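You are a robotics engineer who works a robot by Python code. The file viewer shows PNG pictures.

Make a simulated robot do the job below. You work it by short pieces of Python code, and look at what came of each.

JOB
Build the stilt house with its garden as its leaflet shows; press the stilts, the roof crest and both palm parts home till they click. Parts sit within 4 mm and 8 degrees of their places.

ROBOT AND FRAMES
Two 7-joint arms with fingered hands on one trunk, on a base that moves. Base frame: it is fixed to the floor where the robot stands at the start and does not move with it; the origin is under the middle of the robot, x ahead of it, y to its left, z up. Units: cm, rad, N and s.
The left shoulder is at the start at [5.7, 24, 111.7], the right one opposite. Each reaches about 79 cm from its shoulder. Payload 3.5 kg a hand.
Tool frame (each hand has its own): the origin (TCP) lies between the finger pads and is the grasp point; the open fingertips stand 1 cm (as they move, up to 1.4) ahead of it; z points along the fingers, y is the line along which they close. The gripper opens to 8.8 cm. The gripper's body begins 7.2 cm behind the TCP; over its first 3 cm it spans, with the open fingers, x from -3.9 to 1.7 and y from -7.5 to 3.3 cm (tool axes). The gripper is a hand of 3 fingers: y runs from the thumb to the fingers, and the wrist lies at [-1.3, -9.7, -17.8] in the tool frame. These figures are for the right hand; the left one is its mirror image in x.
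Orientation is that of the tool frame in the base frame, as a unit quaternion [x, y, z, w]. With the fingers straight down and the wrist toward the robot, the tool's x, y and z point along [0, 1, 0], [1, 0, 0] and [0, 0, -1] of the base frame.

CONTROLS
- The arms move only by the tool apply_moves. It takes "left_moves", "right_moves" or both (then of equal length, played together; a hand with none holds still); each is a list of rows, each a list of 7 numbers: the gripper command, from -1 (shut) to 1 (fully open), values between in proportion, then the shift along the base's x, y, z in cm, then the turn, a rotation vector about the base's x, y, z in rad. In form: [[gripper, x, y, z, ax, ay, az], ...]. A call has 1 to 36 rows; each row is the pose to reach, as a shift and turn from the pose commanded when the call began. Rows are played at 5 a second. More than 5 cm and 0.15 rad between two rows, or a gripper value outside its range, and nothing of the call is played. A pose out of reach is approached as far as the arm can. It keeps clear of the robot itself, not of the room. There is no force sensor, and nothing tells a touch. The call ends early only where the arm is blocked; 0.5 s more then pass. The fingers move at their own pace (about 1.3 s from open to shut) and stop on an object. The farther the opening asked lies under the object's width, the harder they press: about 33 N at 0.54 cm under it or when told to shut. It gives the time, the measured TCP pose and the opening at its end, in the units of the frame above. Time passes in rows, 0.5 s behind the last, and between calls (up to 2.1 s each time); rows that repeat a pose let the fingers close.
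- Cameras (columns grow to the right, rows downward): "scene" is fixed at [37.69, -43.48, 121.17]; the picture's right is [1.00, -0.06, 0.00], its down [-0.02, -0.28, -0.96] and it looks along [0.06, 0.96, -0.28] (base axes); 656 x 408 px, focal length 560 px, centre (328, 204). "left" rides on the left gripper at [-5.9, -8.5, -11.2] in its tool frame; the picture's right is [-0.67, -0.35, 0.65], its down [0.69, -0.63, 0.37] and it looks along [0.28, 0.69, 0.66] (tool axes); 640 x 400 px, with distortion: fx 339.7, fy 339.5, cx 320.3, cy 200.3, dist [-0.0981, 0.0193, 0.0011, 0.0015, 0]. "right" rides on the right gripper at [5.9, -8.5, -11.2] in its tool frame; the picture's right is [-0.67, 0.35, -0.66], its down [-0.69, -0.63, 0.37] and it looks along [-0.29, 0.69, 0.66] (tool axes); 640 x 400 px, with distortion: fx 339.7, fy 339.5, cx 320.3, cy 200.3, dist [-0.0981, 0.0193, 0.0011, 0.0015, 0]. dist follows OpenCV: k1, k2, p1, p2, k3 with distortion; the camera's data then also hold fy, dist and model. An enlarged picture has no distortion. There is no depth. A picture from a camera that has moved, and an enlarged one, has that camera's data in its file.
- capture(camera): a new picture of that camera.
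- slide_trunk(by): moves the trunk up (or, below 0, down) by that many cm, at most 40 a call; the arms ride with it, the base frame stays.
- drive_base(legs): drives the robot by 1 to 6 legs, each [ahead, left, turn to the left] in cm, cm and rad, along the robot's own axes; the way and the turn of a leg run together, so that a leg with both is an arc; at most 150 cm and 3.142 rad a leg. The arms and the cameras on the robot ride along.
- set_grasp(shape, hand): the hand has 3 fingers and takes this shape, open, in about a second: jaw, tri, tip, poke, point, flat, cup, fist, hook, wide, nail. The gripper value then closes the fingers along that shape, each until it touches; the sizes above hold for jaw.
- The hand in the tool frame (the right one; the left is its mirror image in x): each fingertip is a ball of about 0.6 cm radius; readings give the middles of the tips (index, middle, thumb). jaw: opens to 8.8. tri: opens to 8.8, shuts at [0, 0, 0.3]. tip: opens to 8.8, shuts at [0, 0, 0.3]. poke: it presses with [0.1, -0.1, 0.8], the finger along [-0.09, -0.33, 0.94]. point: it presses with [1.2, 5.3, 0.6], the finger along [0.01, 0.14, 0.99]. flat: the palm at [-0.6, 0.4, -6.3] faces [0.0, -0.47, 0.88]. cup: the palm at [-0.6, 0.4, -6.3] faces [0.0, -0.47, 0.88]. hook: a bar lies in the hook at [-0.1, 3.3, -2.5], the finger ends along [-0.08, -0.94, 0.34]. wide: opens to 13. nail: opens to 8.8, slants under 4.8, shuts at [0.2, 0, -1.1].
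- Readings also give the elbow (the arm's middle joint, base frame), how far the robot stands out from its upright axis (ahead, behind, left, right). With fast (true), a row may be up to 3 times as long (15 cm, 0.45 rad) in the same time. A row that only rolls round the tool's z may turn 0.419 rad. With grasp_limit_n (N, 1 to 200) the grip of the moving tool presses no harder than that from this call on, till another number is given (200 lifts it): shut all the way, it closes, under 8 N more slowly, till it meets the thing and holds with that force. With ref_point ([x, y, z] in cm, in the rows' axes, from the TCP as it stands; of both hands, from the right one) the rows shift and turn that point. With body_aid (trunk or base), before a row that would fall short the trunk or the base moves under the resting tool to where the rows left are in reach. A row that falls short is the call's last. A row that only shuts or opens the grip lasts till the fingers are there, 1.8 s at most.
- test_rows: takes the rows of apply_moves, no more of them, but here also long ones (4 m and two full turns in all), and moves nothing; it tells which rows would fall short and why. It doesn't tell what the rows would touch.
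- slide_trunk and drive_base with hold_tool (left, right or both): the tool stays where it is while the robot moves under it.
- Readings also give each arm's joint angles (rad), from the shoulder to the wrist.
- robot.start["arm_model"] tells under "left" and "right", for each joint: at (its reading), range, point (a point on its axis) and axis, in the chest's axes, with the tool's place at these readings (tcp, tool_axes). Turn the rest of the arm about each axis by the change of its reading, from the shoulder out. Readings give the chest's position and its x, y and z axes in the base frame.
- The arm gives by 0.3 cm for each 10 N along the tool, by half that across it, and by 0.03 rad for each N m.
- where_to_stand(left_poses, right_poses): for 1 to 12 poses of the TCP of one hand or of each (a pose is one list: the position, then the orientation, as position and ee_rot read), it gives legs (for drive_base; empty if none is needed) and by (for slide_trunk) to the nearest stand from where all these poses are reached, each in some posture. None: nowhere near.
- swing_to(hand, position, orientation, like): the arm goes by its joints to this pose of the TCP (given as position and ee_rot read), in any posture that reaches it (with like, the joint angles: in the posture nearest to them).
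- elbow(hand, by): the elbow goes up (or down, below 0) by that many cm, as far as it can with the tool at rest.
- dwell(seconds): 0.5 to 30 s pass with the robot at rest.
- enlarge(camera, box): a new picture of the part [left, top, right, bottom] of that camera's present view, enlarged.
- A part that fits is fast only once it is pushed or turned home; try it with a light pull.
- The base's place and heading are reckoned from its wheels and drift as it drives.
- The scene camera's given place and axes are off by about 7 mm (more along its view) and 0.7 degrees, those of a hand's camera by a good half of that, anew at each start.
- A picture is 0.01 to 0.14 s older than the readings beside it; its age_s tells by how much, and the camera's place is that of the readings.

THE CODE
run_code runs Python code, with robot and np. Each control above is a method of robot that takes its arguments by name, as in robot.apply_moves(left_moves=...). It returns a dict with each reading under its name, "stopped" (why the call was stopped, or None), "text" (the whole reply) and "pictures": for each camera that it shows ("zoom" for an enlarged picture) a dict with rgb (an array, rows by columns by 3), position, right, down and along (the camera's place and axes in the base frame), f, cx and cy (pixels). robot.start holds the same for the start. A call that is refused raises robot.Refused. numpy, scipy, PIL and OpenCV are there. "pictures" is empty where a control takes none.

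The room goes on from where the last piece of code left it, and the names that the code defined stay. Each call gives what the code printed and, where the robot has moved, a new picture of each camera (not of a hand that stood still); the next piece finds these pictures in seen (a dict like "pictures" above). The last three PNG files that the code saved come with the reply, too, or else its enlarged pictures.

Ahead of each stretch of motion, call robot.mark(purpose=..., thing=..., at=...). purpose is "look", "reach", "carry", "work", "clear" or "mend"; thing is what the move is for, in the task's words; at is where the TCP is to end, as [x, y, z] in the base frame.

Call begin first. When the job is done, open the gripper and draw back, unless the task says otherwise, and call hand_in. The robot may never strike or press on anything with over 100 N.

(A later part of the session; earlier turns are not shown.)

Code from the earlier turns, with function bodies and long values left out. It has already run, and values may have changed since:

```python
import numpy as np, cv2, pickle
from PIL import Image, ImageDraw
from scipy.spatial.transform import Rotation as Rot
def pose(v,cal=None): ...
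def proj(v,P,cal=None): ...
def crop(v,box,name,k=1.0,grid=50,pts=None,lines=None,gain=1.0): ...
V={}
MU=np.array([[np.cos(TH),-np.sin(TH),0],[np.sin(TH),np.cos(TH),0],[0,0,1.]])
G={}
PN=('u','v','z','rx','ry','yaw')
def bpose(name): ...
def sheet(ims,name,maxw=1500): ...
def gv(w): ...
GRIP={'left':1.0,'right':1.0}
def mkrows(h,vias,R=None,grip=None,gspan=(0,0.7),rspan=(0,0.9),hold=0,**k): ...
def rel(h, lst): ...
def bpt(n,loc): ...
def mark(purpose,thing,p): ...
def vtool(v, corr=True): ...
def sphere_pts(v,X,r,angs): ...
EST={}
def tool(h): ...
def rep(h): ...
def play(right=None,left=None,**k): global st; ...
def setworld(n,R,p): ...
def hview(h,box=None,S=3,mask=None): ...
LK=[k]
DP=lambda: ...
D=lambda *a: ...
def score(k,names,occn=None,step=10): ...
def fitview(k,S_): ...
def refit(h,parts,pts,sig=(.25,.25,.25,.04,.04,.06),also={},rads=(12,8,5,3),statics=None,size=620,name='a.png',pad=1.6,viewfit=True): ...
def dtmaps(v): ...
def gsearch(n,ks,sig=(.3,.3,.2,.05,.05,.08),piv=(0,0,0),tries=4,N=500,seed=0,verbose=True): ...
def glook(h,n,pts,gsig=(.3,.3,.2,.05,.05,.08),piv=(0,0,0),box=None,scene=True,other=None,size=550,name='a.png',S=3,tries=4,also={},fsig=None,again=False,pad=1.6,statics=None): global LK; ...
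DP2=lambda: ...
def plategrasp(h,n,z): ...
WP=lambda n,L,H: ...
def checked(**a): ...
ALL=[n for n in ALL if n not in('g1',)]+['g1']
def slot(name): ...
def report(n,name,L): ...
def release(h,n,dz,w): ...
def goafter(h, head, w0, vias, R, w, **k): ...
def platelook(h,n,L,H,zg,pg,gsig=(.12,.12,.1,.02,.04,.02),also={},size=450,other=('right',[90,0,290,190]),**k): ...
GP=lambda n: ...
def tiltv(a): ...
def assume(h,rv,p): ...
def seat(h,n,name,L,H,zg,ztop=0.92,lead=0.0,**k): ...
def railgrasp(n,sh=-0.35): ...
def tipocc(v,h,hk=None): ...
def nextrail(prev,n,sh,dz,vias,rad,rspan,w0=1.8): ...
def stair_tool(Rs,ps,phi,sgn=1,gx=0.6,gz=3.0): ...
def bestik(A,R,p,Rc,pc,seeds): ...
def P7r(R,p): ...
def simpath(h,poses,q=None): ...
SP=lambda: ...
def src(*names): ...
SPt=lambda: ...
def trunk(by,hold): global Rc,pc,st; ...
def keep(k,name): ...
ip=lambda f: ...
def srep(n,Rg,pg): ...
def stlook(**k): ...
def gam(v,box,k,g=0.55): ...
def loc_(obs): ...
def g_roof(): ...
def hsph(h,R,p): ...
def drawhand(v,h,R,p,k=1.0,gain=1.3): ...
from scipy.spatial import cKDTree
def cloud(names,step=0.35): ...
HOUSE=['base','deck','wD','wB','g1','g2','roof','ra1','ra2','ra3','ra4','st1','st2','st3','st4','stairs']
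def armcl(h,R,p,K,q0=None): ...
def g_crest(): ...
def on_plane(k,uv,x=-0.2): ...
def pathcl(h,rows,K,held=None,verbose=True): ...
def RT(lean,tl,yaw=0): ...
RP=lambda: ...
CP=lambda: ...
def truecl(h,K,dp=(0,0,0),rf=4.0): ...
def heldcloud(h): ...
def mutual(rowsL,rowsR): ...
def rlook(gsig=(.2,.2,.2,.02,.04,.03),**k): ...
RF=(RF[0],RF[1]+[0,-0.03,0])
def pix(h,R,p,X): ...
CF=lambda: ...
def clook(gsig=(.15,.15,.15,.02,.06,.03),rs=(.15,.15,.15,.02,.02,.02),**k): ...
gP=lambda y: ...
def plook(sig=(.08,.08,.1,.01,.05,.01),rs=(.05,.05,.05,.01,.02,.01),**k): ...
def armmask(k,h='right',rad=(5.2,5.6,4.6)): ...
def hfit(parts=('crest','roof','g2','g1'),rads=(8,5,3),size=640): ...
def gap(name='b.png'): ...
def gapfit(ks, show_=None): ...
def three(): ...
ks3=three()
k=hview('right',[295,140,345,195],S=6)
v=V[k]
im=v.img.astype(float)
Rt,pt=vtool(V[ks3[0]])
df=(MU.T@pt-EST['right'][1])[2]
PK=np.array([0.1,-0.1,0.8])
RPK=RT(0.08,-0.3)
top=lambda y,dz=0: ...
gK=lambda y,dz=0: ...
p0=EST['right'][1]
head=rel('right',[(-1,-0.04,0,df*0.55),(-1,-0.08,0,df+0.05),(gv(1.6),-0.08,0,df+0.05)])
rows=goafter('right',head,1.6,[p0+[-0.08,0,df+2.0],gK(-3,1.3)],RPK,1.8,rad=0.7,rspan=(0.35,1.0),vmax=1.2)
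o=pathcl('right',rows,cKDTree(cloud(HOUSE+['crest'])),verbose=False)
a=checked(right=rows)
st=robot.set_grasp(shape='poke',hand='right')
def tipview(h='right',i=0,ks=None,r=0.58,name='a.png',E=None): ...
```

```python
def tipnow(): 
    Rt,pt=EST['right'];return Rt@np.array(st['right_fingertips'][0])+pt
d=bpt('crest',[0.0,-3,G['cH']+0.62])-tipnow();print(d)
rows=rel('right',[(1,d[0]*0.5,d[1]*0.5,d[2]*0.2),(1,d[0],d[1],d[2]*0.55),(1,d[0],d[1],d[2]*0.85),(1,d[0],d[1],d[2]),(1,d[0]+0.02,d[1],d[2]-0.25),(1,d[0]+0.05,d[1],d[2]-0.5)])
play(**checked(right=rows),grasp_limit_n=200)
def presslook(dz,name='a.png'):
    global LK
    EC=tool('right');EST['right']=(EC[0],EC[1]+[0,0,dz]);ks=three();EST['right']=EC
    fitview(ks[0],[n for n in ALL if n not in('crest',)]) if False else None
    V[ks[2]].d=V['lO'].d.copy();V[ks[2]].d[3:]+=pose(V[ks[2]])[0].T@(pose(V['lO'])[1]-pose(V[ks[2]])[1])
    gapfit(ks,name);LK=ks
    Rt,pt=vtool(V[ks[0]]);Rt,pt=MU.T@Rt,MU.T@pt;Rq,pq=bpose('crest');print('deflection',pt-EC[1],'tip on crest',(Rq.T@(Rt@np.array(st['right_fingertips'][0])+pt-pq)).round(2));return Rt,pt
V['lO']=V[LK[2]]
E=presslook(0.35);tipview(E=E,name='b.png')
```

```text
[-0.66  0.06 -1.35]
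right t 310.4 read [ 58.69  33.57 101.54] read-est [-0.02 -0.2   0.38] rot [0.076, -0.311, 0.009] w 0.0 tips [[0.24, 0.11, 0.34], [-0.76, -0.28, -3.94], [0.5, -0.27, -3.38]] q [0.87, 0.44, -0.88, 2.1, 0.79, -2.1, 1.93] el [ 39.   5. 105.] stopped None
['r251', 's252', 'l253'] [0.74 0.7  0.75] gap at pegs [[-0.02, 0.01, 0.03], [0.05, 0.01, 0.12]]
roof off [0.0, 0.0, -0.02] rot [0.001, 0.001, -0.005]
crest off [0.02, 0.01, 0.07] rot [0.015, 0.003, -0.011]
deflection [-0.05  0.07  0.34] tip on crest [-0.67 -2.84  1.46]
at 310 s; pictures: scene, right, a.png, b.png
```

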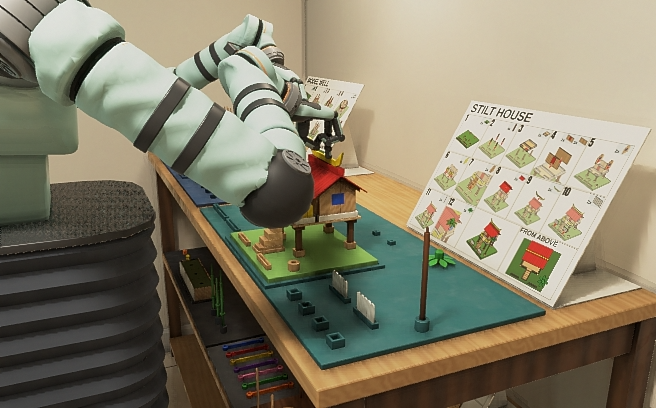

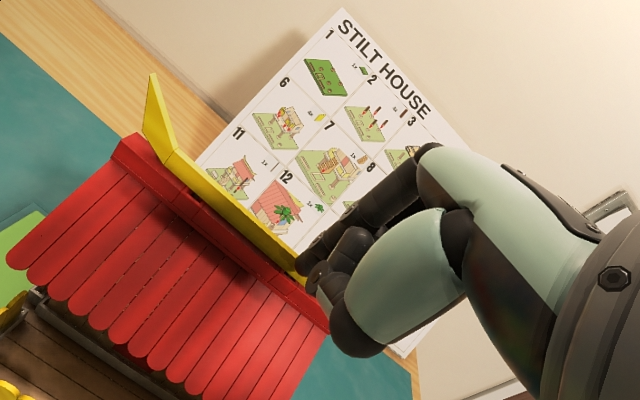

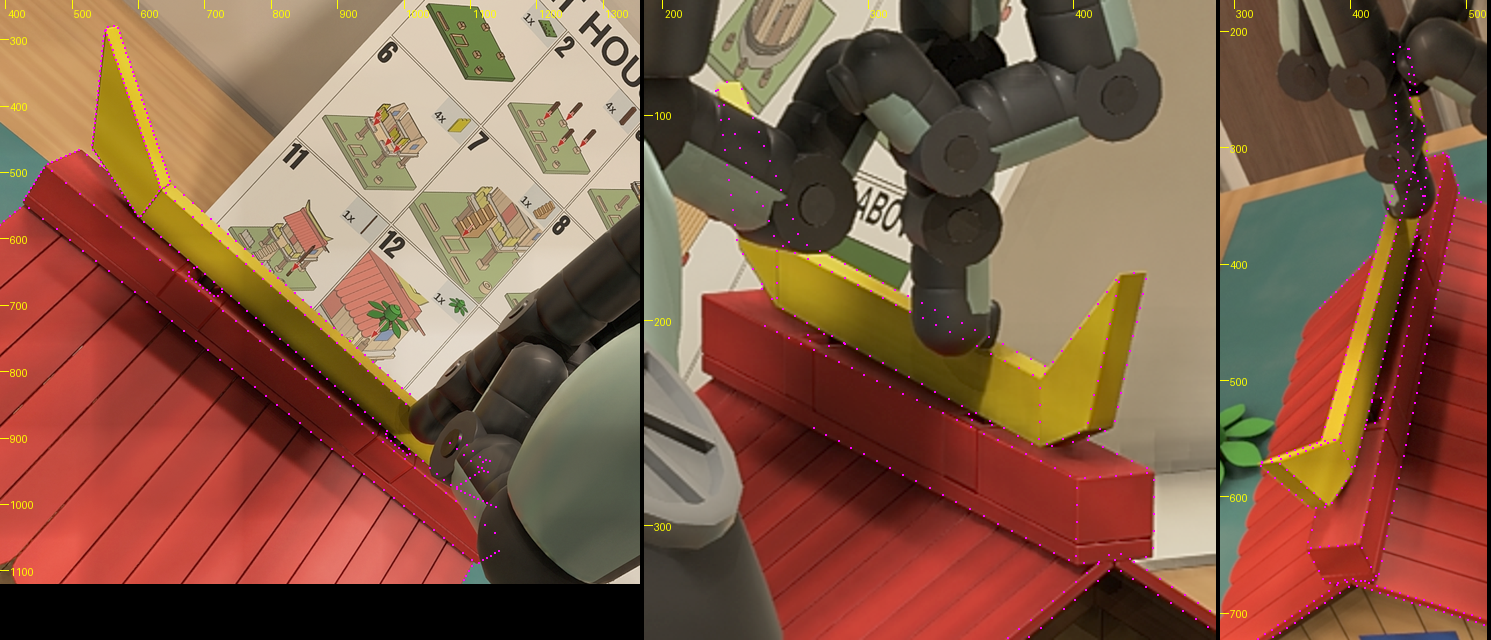

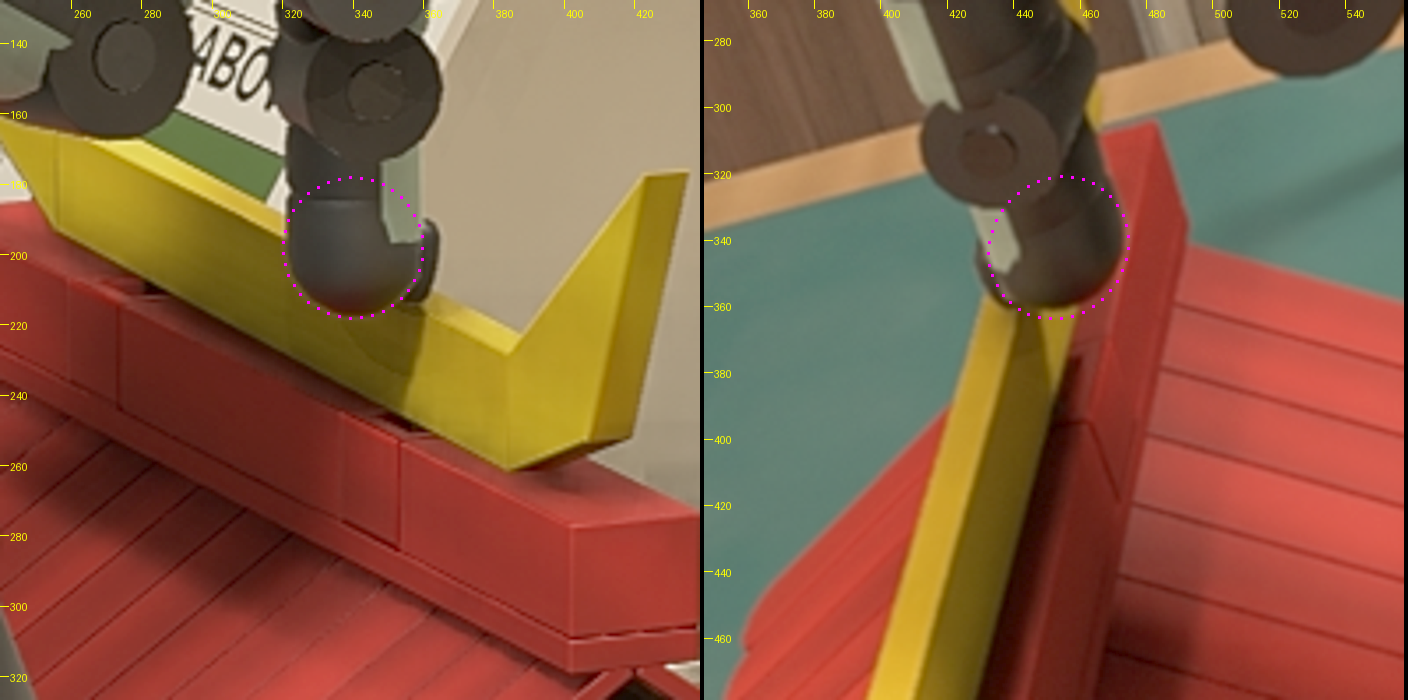

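```python
EC=tool('right');tipT=EC[0]@np.array([0.17,0.11,0.34])+EC[1]
d=bpt('crest',[0.0,3,G['cH']+0.6])-tipT;print(d)
rows=mkrows('right',[EC[1]+[0.2,0,1.3],EC[1]+[d[0],d[1],d[2]+0.8],EC[1]+d],rad=0.6,vmax=1.6,vend=0.6)
e=MU.T@np.array(rows[-1][1:4])
rows+=rel('right',[(1,e[0]+0.02,e[1],e[2]-0.25),(1,e[0]+0.05,e[1],e[2]-0.5),(1,e[0]+0.06,e[1],e[2]-0.6)])
mark('work','roof crest, press over the left peg with one finger',EC[1]+d)
play(**checked(right=rows))
E=presslook(0.45);tipview(E=E,name='b.png')
```

```text
[0.71 5.97 0.55]
right t 312.7 read [ 59.59  39.62 101.43] read-est [ 0.11 -0.12  0.32] rot [0.073, -0.311, 0.009] w 0.0 tips [[0.17, -0.02, 0.24], [-0.76, -0.28, -3.94], [0.5, -0.27, -3.38]] q [0.96, 0.28, -0.93, 1.92, 0.75, -2.12, 1.96] el [ 41.  11. 105.] stopped None
['r254', 's255', 'l256'] [0.74 0.75 0.66] gap at pegs [[-0.03, 0.01, 0.08], [0.05, 0.01, 0.06]]
roof off [0.0, -0.0, -0.02] rot [0.0, 0.001, -0.005]
crest off [0.01, 0.01, 0.07] rot [-0.004, 0.001, -0.013]
deflection [0.06 0.1  0.27] tip on crest [-0.03  3.08  1.36]
at 313 s; pictures: scene, right, a.png, b.png
```

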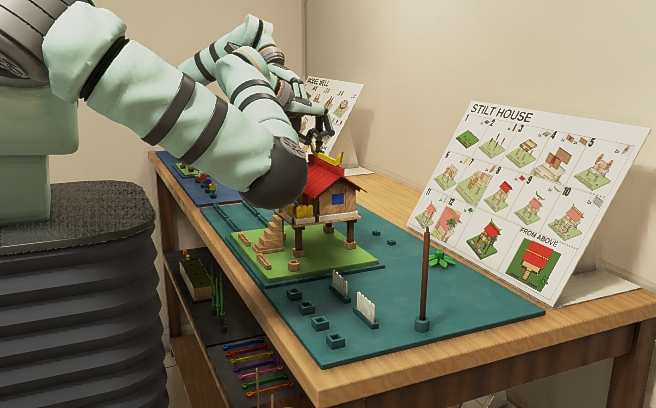

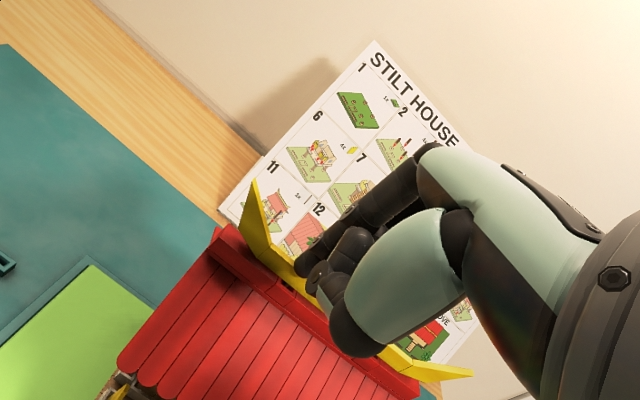

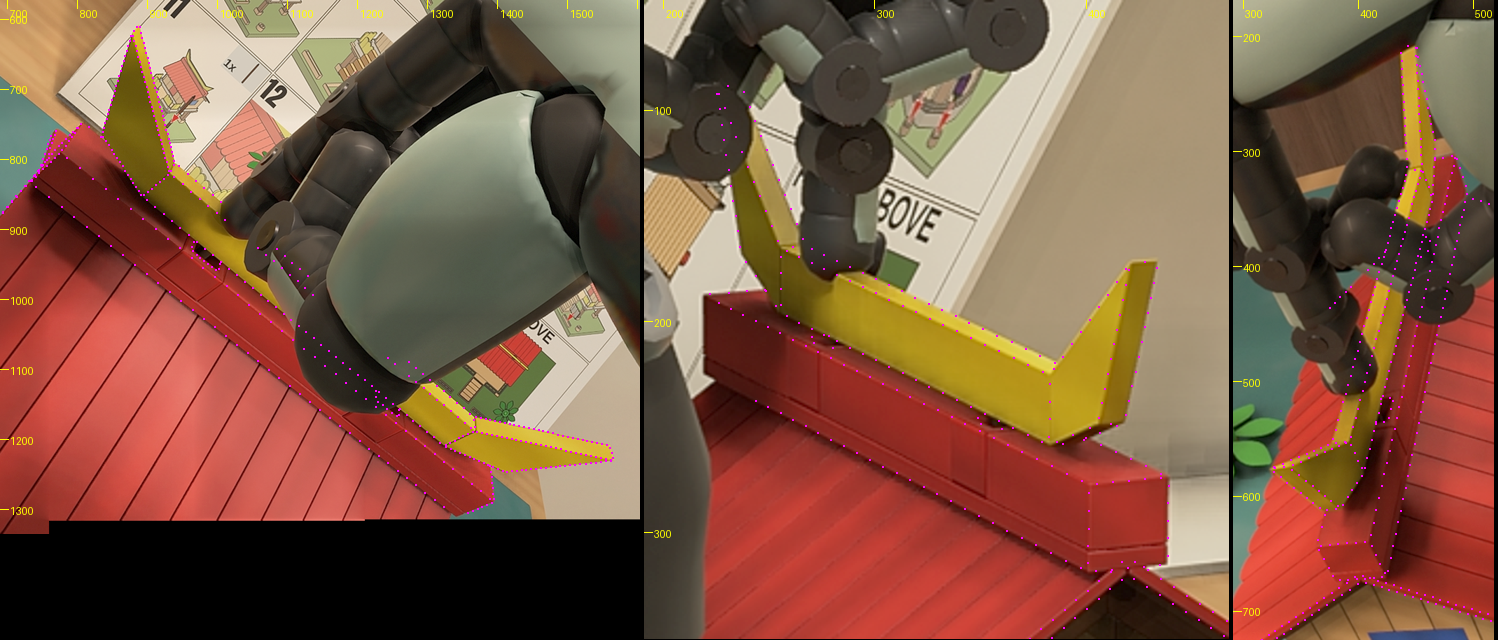

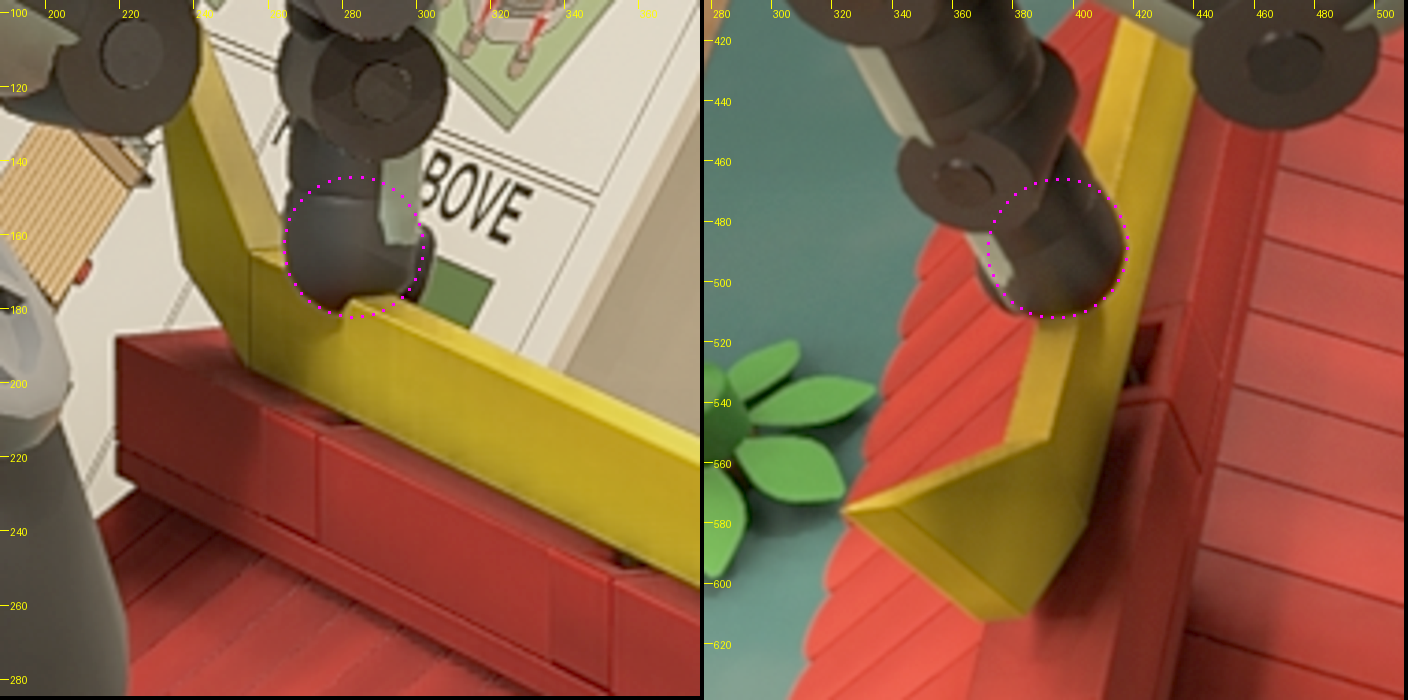

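```python
play(right=rel('right',[(1,0.02,0,-0.2),(1,0.04,0,-0.4),(1,0.05,0,-0.5)]))
E=presslook(0.7);tipview(E=E,name='b.png')
```

```text
right t 313.8 read [ 59.58  39.6  101.31] read-est [ 0.06 -0.13  0.7 ] rot [0.077, -0.313, 0.009] w 0.0 tips [[0.17, -0.02, 0.24], [-0.76, -0.28, -3.94], [0.5, -0.27, -3.38]] q [0.95, 0.28, -0.93, 1.92, 0.74, -2.1, 1.96] el [ 41.  10. 105.] stopped None
['r257', 's258', 'l259'] [0.76 0.73 0.55] gap at pegs [[-0.04, 0.01, 0.11], [0.02, 0.01, 0.08]]
roof off [0.03, 0.0, -0.04] rot [-0.001, 0.002, -0.006]
crest off [-0.01, 0.01, 0.1] rot [-0.005, -0.004, -0.01]
deflection [-0.02  0.1   0.67] tip on crest [-0.05  3.07  1.27]
at 314 s; pictures: scene, a.png, b.png
```

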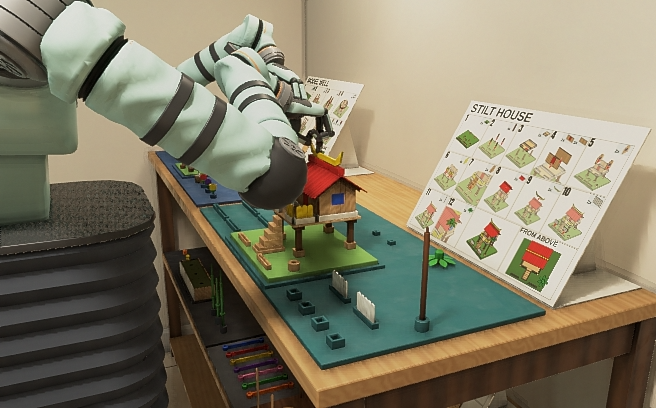

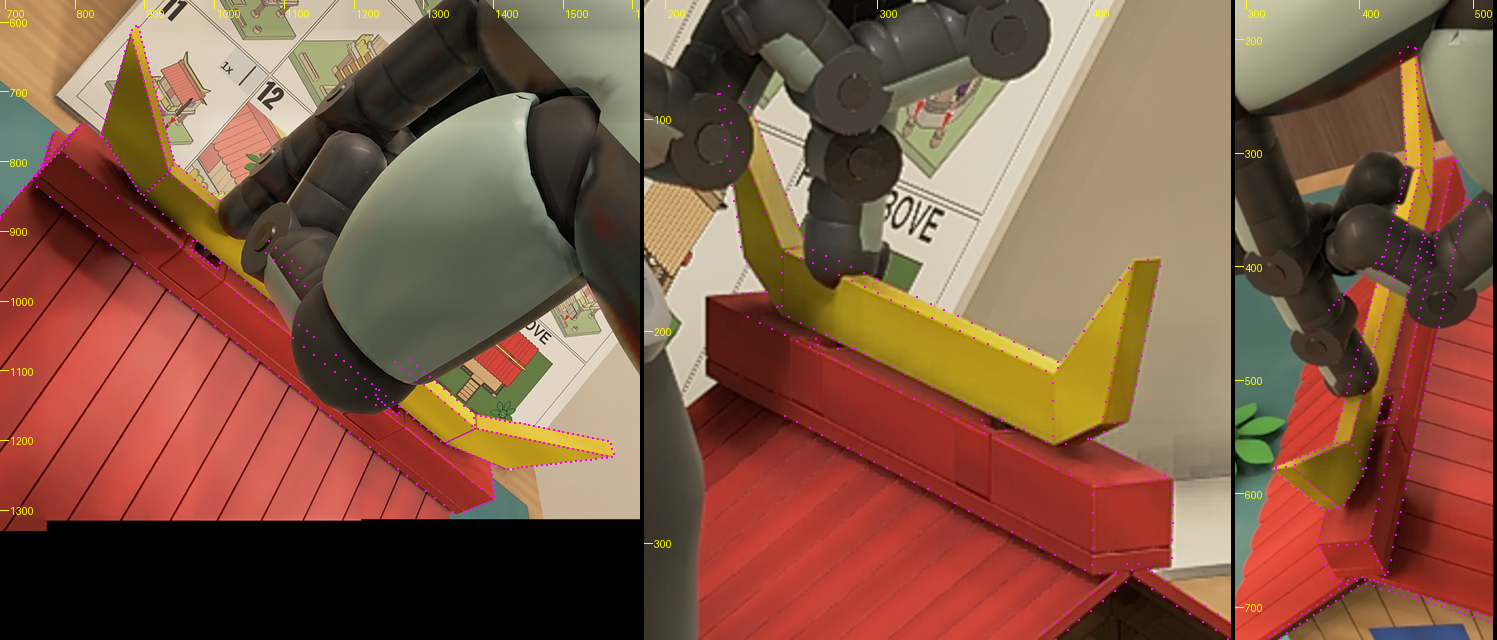

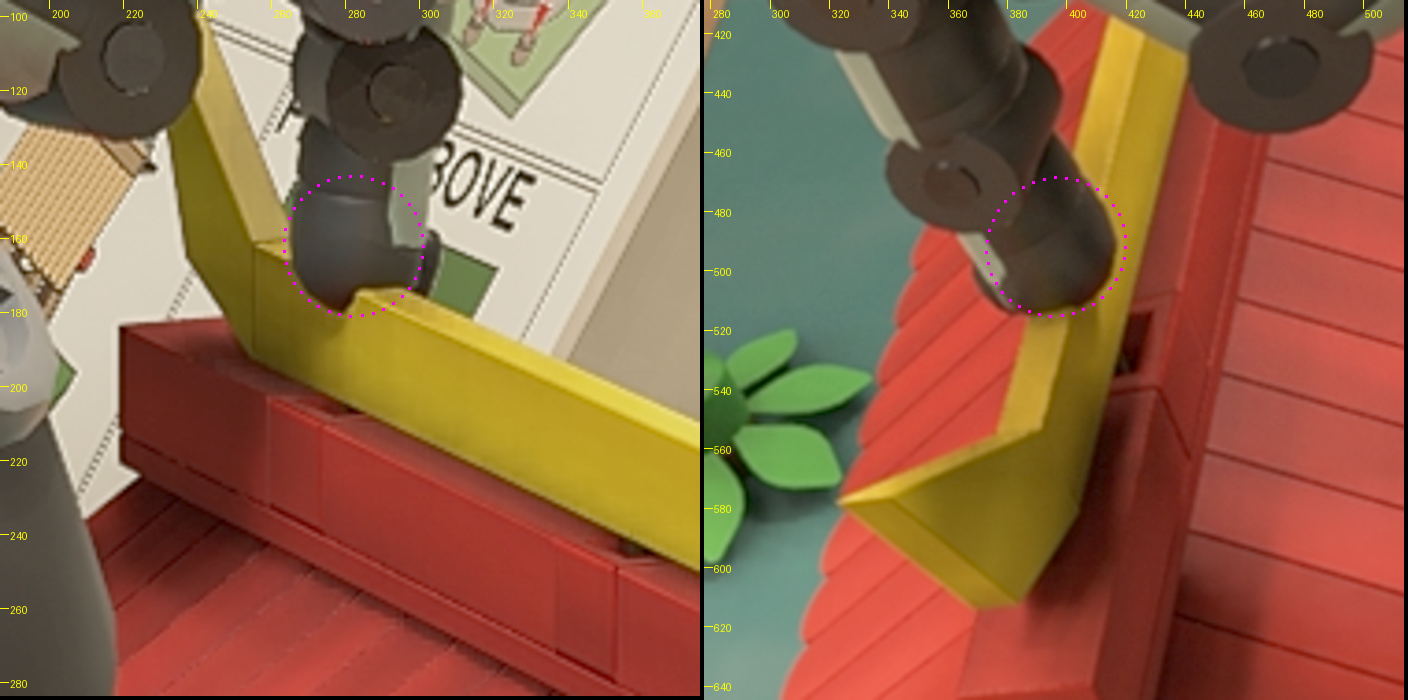

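```python
EC=tool('right');tipT=EC[0]@np.array([0.17,0.05,0.3])+EC[1]+[-0.02,0.1,0]
d=bpt('crest',[0.0,-0.3,G['cH']+0.58])-tipT;print(d)
rows=mkrows('right',[EC[1]+[d[0],0,d[2]+0.6],EC[1]+[d[0],d[1],d[2]+0.6],EC[1]+d],rad=0.5,vmax=1.2,vend=0.6)
e=MU.T@np.array(rows[-1][1:4])
rows+=rel('right',[(1,e[0]+0.1*z,e[1],e[2]-z) for z in (0.3,0.6,0.85,1.05,1.2)])
mark('work','roof crest, press home in the middle',EC[1]+d)
play(**checked(right=rows))
E=presslook(0.85);tipview(E=E,name='b.png')
```

```text
[-0.09 -3.37  1.01]
right t 316.3 read [ 59.5   36.32 101.34] read-est [-0.06 -0.05  0.92] rot [0.078, -0.315, 0.009] w 0.0 tips [[0.23, -0.03, 0.28], [-0.76, -0.28, -3.94], [0.5, -0.27, -3.38]] q [0.91, 0.37, -0.9, 2.0, 0.76, -2.08, 1.93] el [ 40.   7. 105.] stopped None
['r260', 's261', 'l262'] [0.63 0.71 0.67] gap at pegs [[-0.02, 0.03, 0.06], [0.05, 0.03, 0.08]]
roof off [-0.0, -0.03, -0.06] rot [0.002, 0.0, -0.005]
crest off [0.01, 0.03, 0.07] rot [0.002, 0.003, -0.011]
deflection [-0.11  0.07  0.83] tip on crest [-0.05 -0.24  1.24]
at 316 s; pictures: scene, right, a.png, b.png
```

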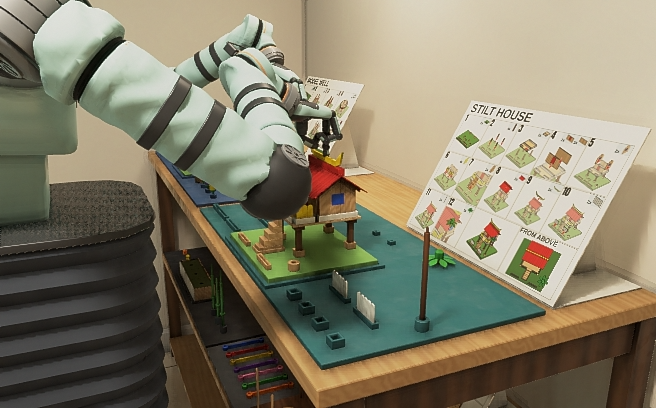

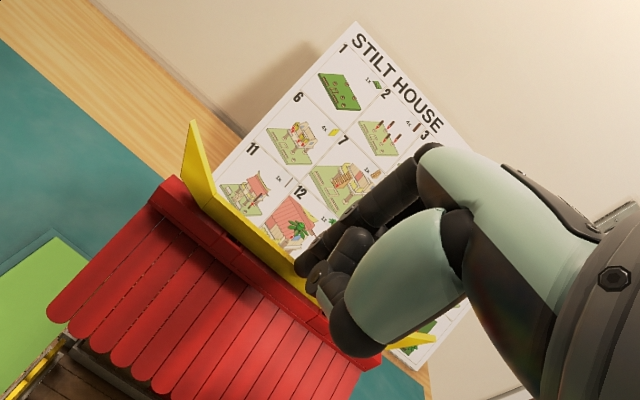

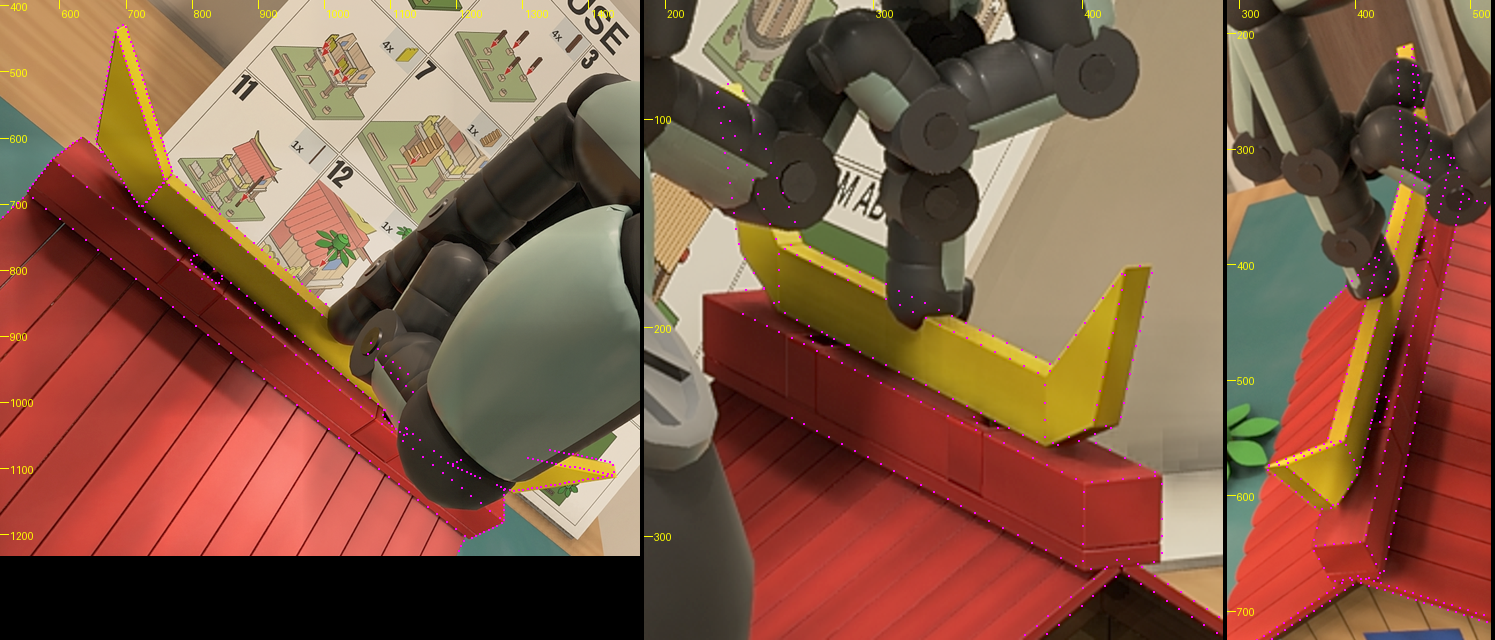

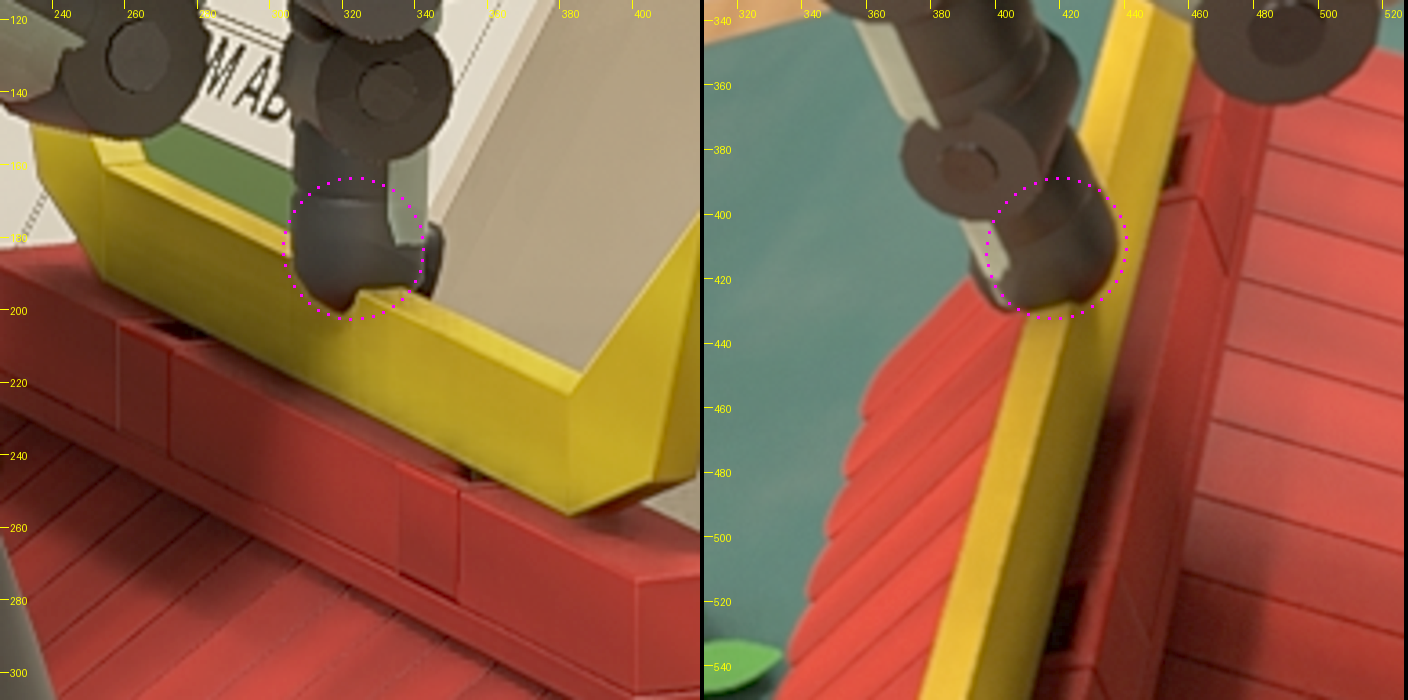

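```python
EC=tool('right');EST['right']=(EC[0],EC[1]+[0,0.07,0])
RPR=RT(0.0,-0.047,G['roof.'+PN[5]])
rows=mkrows('right',[EST['right'][1]+[-0.1,0,1.6],bpt('roof',[0.1,0.2,3.2])],RPR,rad=0.6,rspan=(0.3,1),vmax=1.0)
mark('work','roof crest, light pull to check the click',gP(0.2))
play(**checked(right=rows))
st=robot.set_grasp(shape='jaw',hand='right');GRIP['right']=1.0;rep('right')
setworld('roof',RF[0],RF[1]+[-0.02,0,-0.02]);setworld('crest',bpose('roof')[0],bpt('roof',[0,0,0.08]))
plook();gapfit(LK)
```

```text
right t 317.5 read [ 59.8   36.88 102.85] read-est [ 0.16 -0.22 -0.04] rot [0.002, -0.045, -0.01] w 0.0 tips [[0.23, 0.08, 0.27], [-0.76, -0.28, -3.94], [0.5, -0.27, -3.38]] q [0.98, 0.22, -0.7, 1.83, 1.17, -2.43, 1.96] el [ 41.  12. 106.] stopped None
right t 318.4 read [ 59.77  36.89 102.81] read-est [ 0.13 -0.21 -0.08] rot [0.001, -0.048, -0.007] w 8.01 tips [[0.48, 4.57, 0.39], [-0.82, 4.41, 0.37], [0.03, -4.66, 0.24]] q [0.98, 0.22, -0.71, 1.84, 1.17, -2.43, 1.96] el [ 41.  12. 106.] stopped None
r263 view score 0.54 tries 8 [-0.18 -0.06 -0.05]
l265 view score 0.57 tries 8 [ 0.02  0.01 -0.08]
est change [ 0.18  0.09 -0.12] [-0.0035, -0.0011, 0.0048]
r263:n880 in0.81 s264:n788 in0.71 l265:n3031 in0.80
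crest 59.513 36.858 16.948 -0.002 0.001 -0.019 sd [0.004, 0.006, 0.005, 0.001, 0.002, 0.001] score [0.75, 0.86, 0.88]
roof off [-0.03, -0.09, -0.01] rot [0.0, 0.003, -0.005]
crest off [0.01, -0.0, 0.07] rot [-0.003, -0.001, -0.014]
TCP [0.23 0.22 3.05] tips [[4.81, 0.74, 2.89], [4.66, -0.56, 2.9], [-4.41, 0.2, 2.58]]
['r263', 's264', 'l265'] [0.7  0.79 0.81] gap at pegs [[-0.03, -0.0, 0.08], [0.05, -0.0, 0.06]]
roof off [0.01, 0.01, -0.03] rot [0.002, 0.003, -0.004]
crest off [0.01, -0.0, 0.07] rot [-0.002, -0.0, -0.014]
at 319 s; pictures: scene, right, a.png
```

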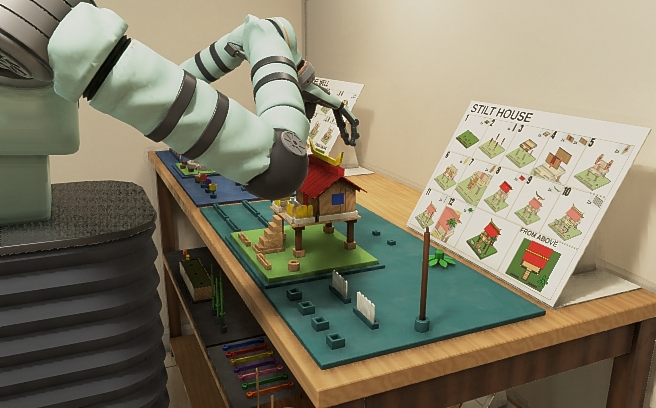

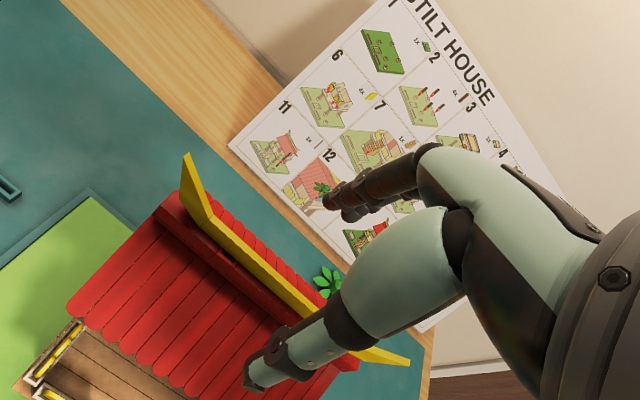

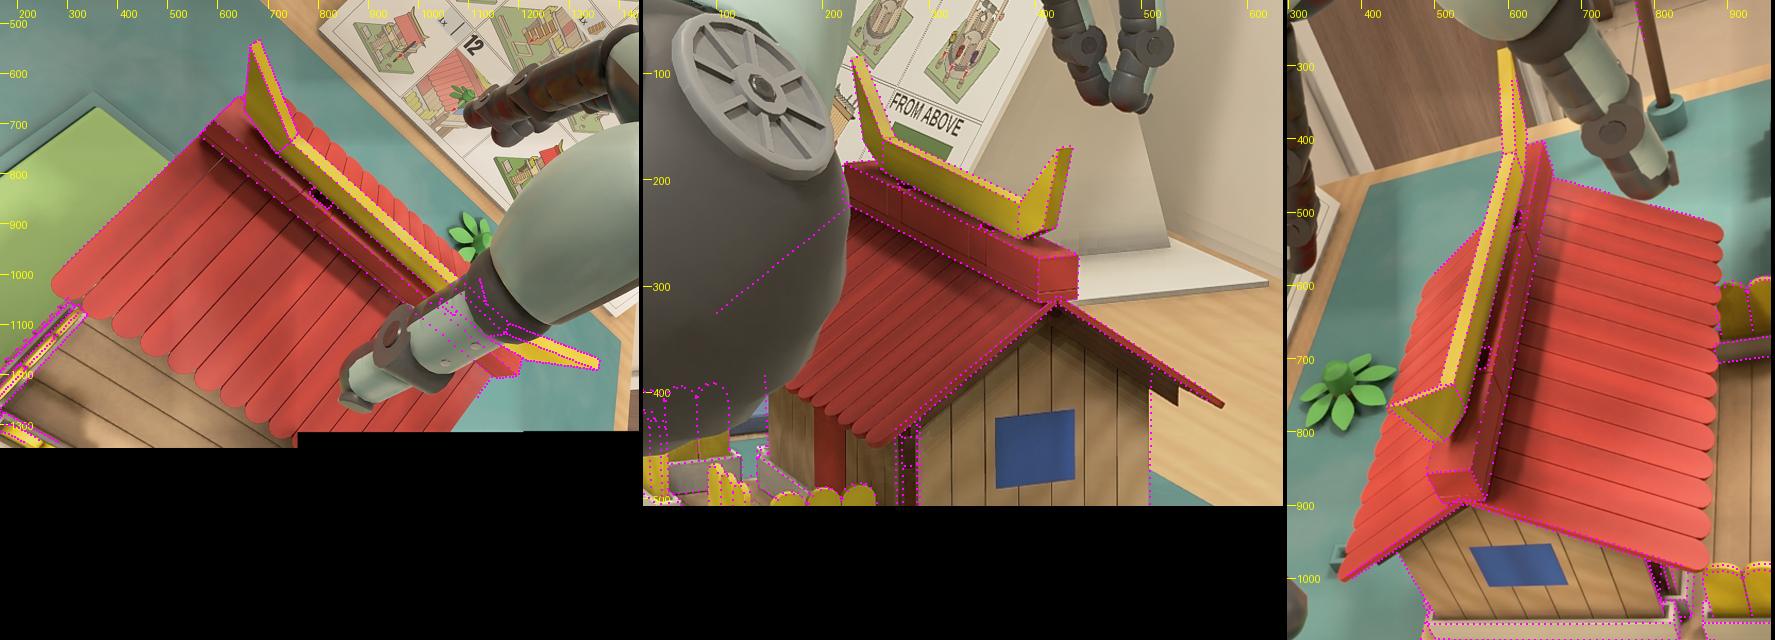

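```python
Rq,pq=bpose('crest');d=Rq@np.array([-0.12,0,-2.15])
rv=Rot.from_matrix(RT(0,-0.047,G['crest.'+PN[5]])@EST['right'][0].T).as_rotvec()
rows=rel('right',[(gv(6.5),*(d*0.2),rv),(gv(4.5),*(d*0.5),rv),(gv(3.0),*(d*0.8),rv),(gv(1.8),*d,rv),(gv(1.3),*d,rv),(-1,*d,rv)])
play(**checked(right=rows),grasp_limit_n=4)
plook(name='b.png')
z0=bpose('roof')[1][2]
play(right=rel('right',[(-1,0,0,0.12),(-1,0,0,0.25),(-1,0,0,0.35)]))
ks3=three();V[ks3[2]].d=V['lO'].d.copy();V[ks3[2]].d[3:]+=pose(V[ks3[2]])[0].T@(pose(V['lO'])[1]-pose(V[ks3[2]])[1])
sheet([Image.fromarray(V[LK[1]].img),Image.fromarray(V[ks3[1]].img)],'c.png',1990)
for n in ('roof','crest'): G[n+'.'+PN[2]]+=0.25
plook(sig=(.1,.1,.25,.03,.05,.02),rs=(.1,.1,.25,.03,.05,.02))
```

```text
right t 321.8 read [ 59.71  37.03 100.7 ] read-est [ 0.08 -0.04 -0.01] rot [0.0, -0.046, -0.017] w 0.0 tips [[0.51, 0.34, 0.37], [-0.84, 0.57, 0.25], [-0.03, -0.85, 0.29]] q [0.96, 0.24, -0.76, 1.83, 1.11, -2.34, 1.95] el [ 41.  11. 105.] stopped None
r266 view score 0.62 tries 8 [-0.04 -0.07 -0.04]
l268 view score 0.6 tries 8 [ 0.   -0.01 -0.04]
est change [0.02 0.12 0.06] [0.0059, 0.0047, 0.0038]
r266:n858 in0.82 s267:n719 in0.60 l268:n2917 in0.76
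crest 59.466 36.928 16.976 0.005 -0.001 -0.010 sd [0.005, 0.006, 0.006, 0.001, 0.002, 0.001] score [0.9, 0.8, 0.76]
roof off [-0.09, -0.03, 0.04] rot [0.009, -0.001, 0.004]
crest off [0.02, 0.01, 0.04] rot [-0.004, 0.001, -0.014]
TCP [0.15 0.26 0.9 ] tips [[0.51, 0.77, 0.55], [0.73, -0.58, 0.67], [-0.69, 0.23, 0.57]]
right t 322.8 read [ 59.71  36.97 101.04] read-est [ 0.09 -0.19 -0.05] rot [0.0, -0.046, -0.017] w 0.0 tips [[0.51, 0.34, 0.37], [-0.84, 0.57, 0.25], [-0.03, -0.85, 0.29]] q [0.96, 0.24, -0.76, 1.83, 1.12, -2.36, 1.95] el [ 41.  11. 105.] stopped None
r272 view score 0.47 tries 8 [0.01 0.04 0.11]
l274 view score 0.6 tries 8 [ 0.01 -0.05 -0.1 ]
est change [-0.08 -0.14 -0.2 ] [-0.0023, 0.0012, -0.0043]
r272:n951 in0.60 s273:n717 in0.62 l274:n2968 in0.73
crest 59.576 36.829 17.159 -0.000 0.002 0.010 sd [0.008, 0.009, 0.007, 0.001, 0.003, 0.001] score [0.38, 0.64, 0.2]
roof off [-0.05, -0.11, 0.19] rot [-0.002, -0.017, 0.04]
crest off [0.09, -0.01, 0.07] rot [0.001, 0.02, -0.031]
TCP [-0.05  0.26  0.93] tips [[0.32, 0.76, 0.58], [0.51, -0.59, 0.71], [-0.89, 0.25, 0.6]]
at 323 s; pictures: scene, right, b.png, c.png, a.png
```

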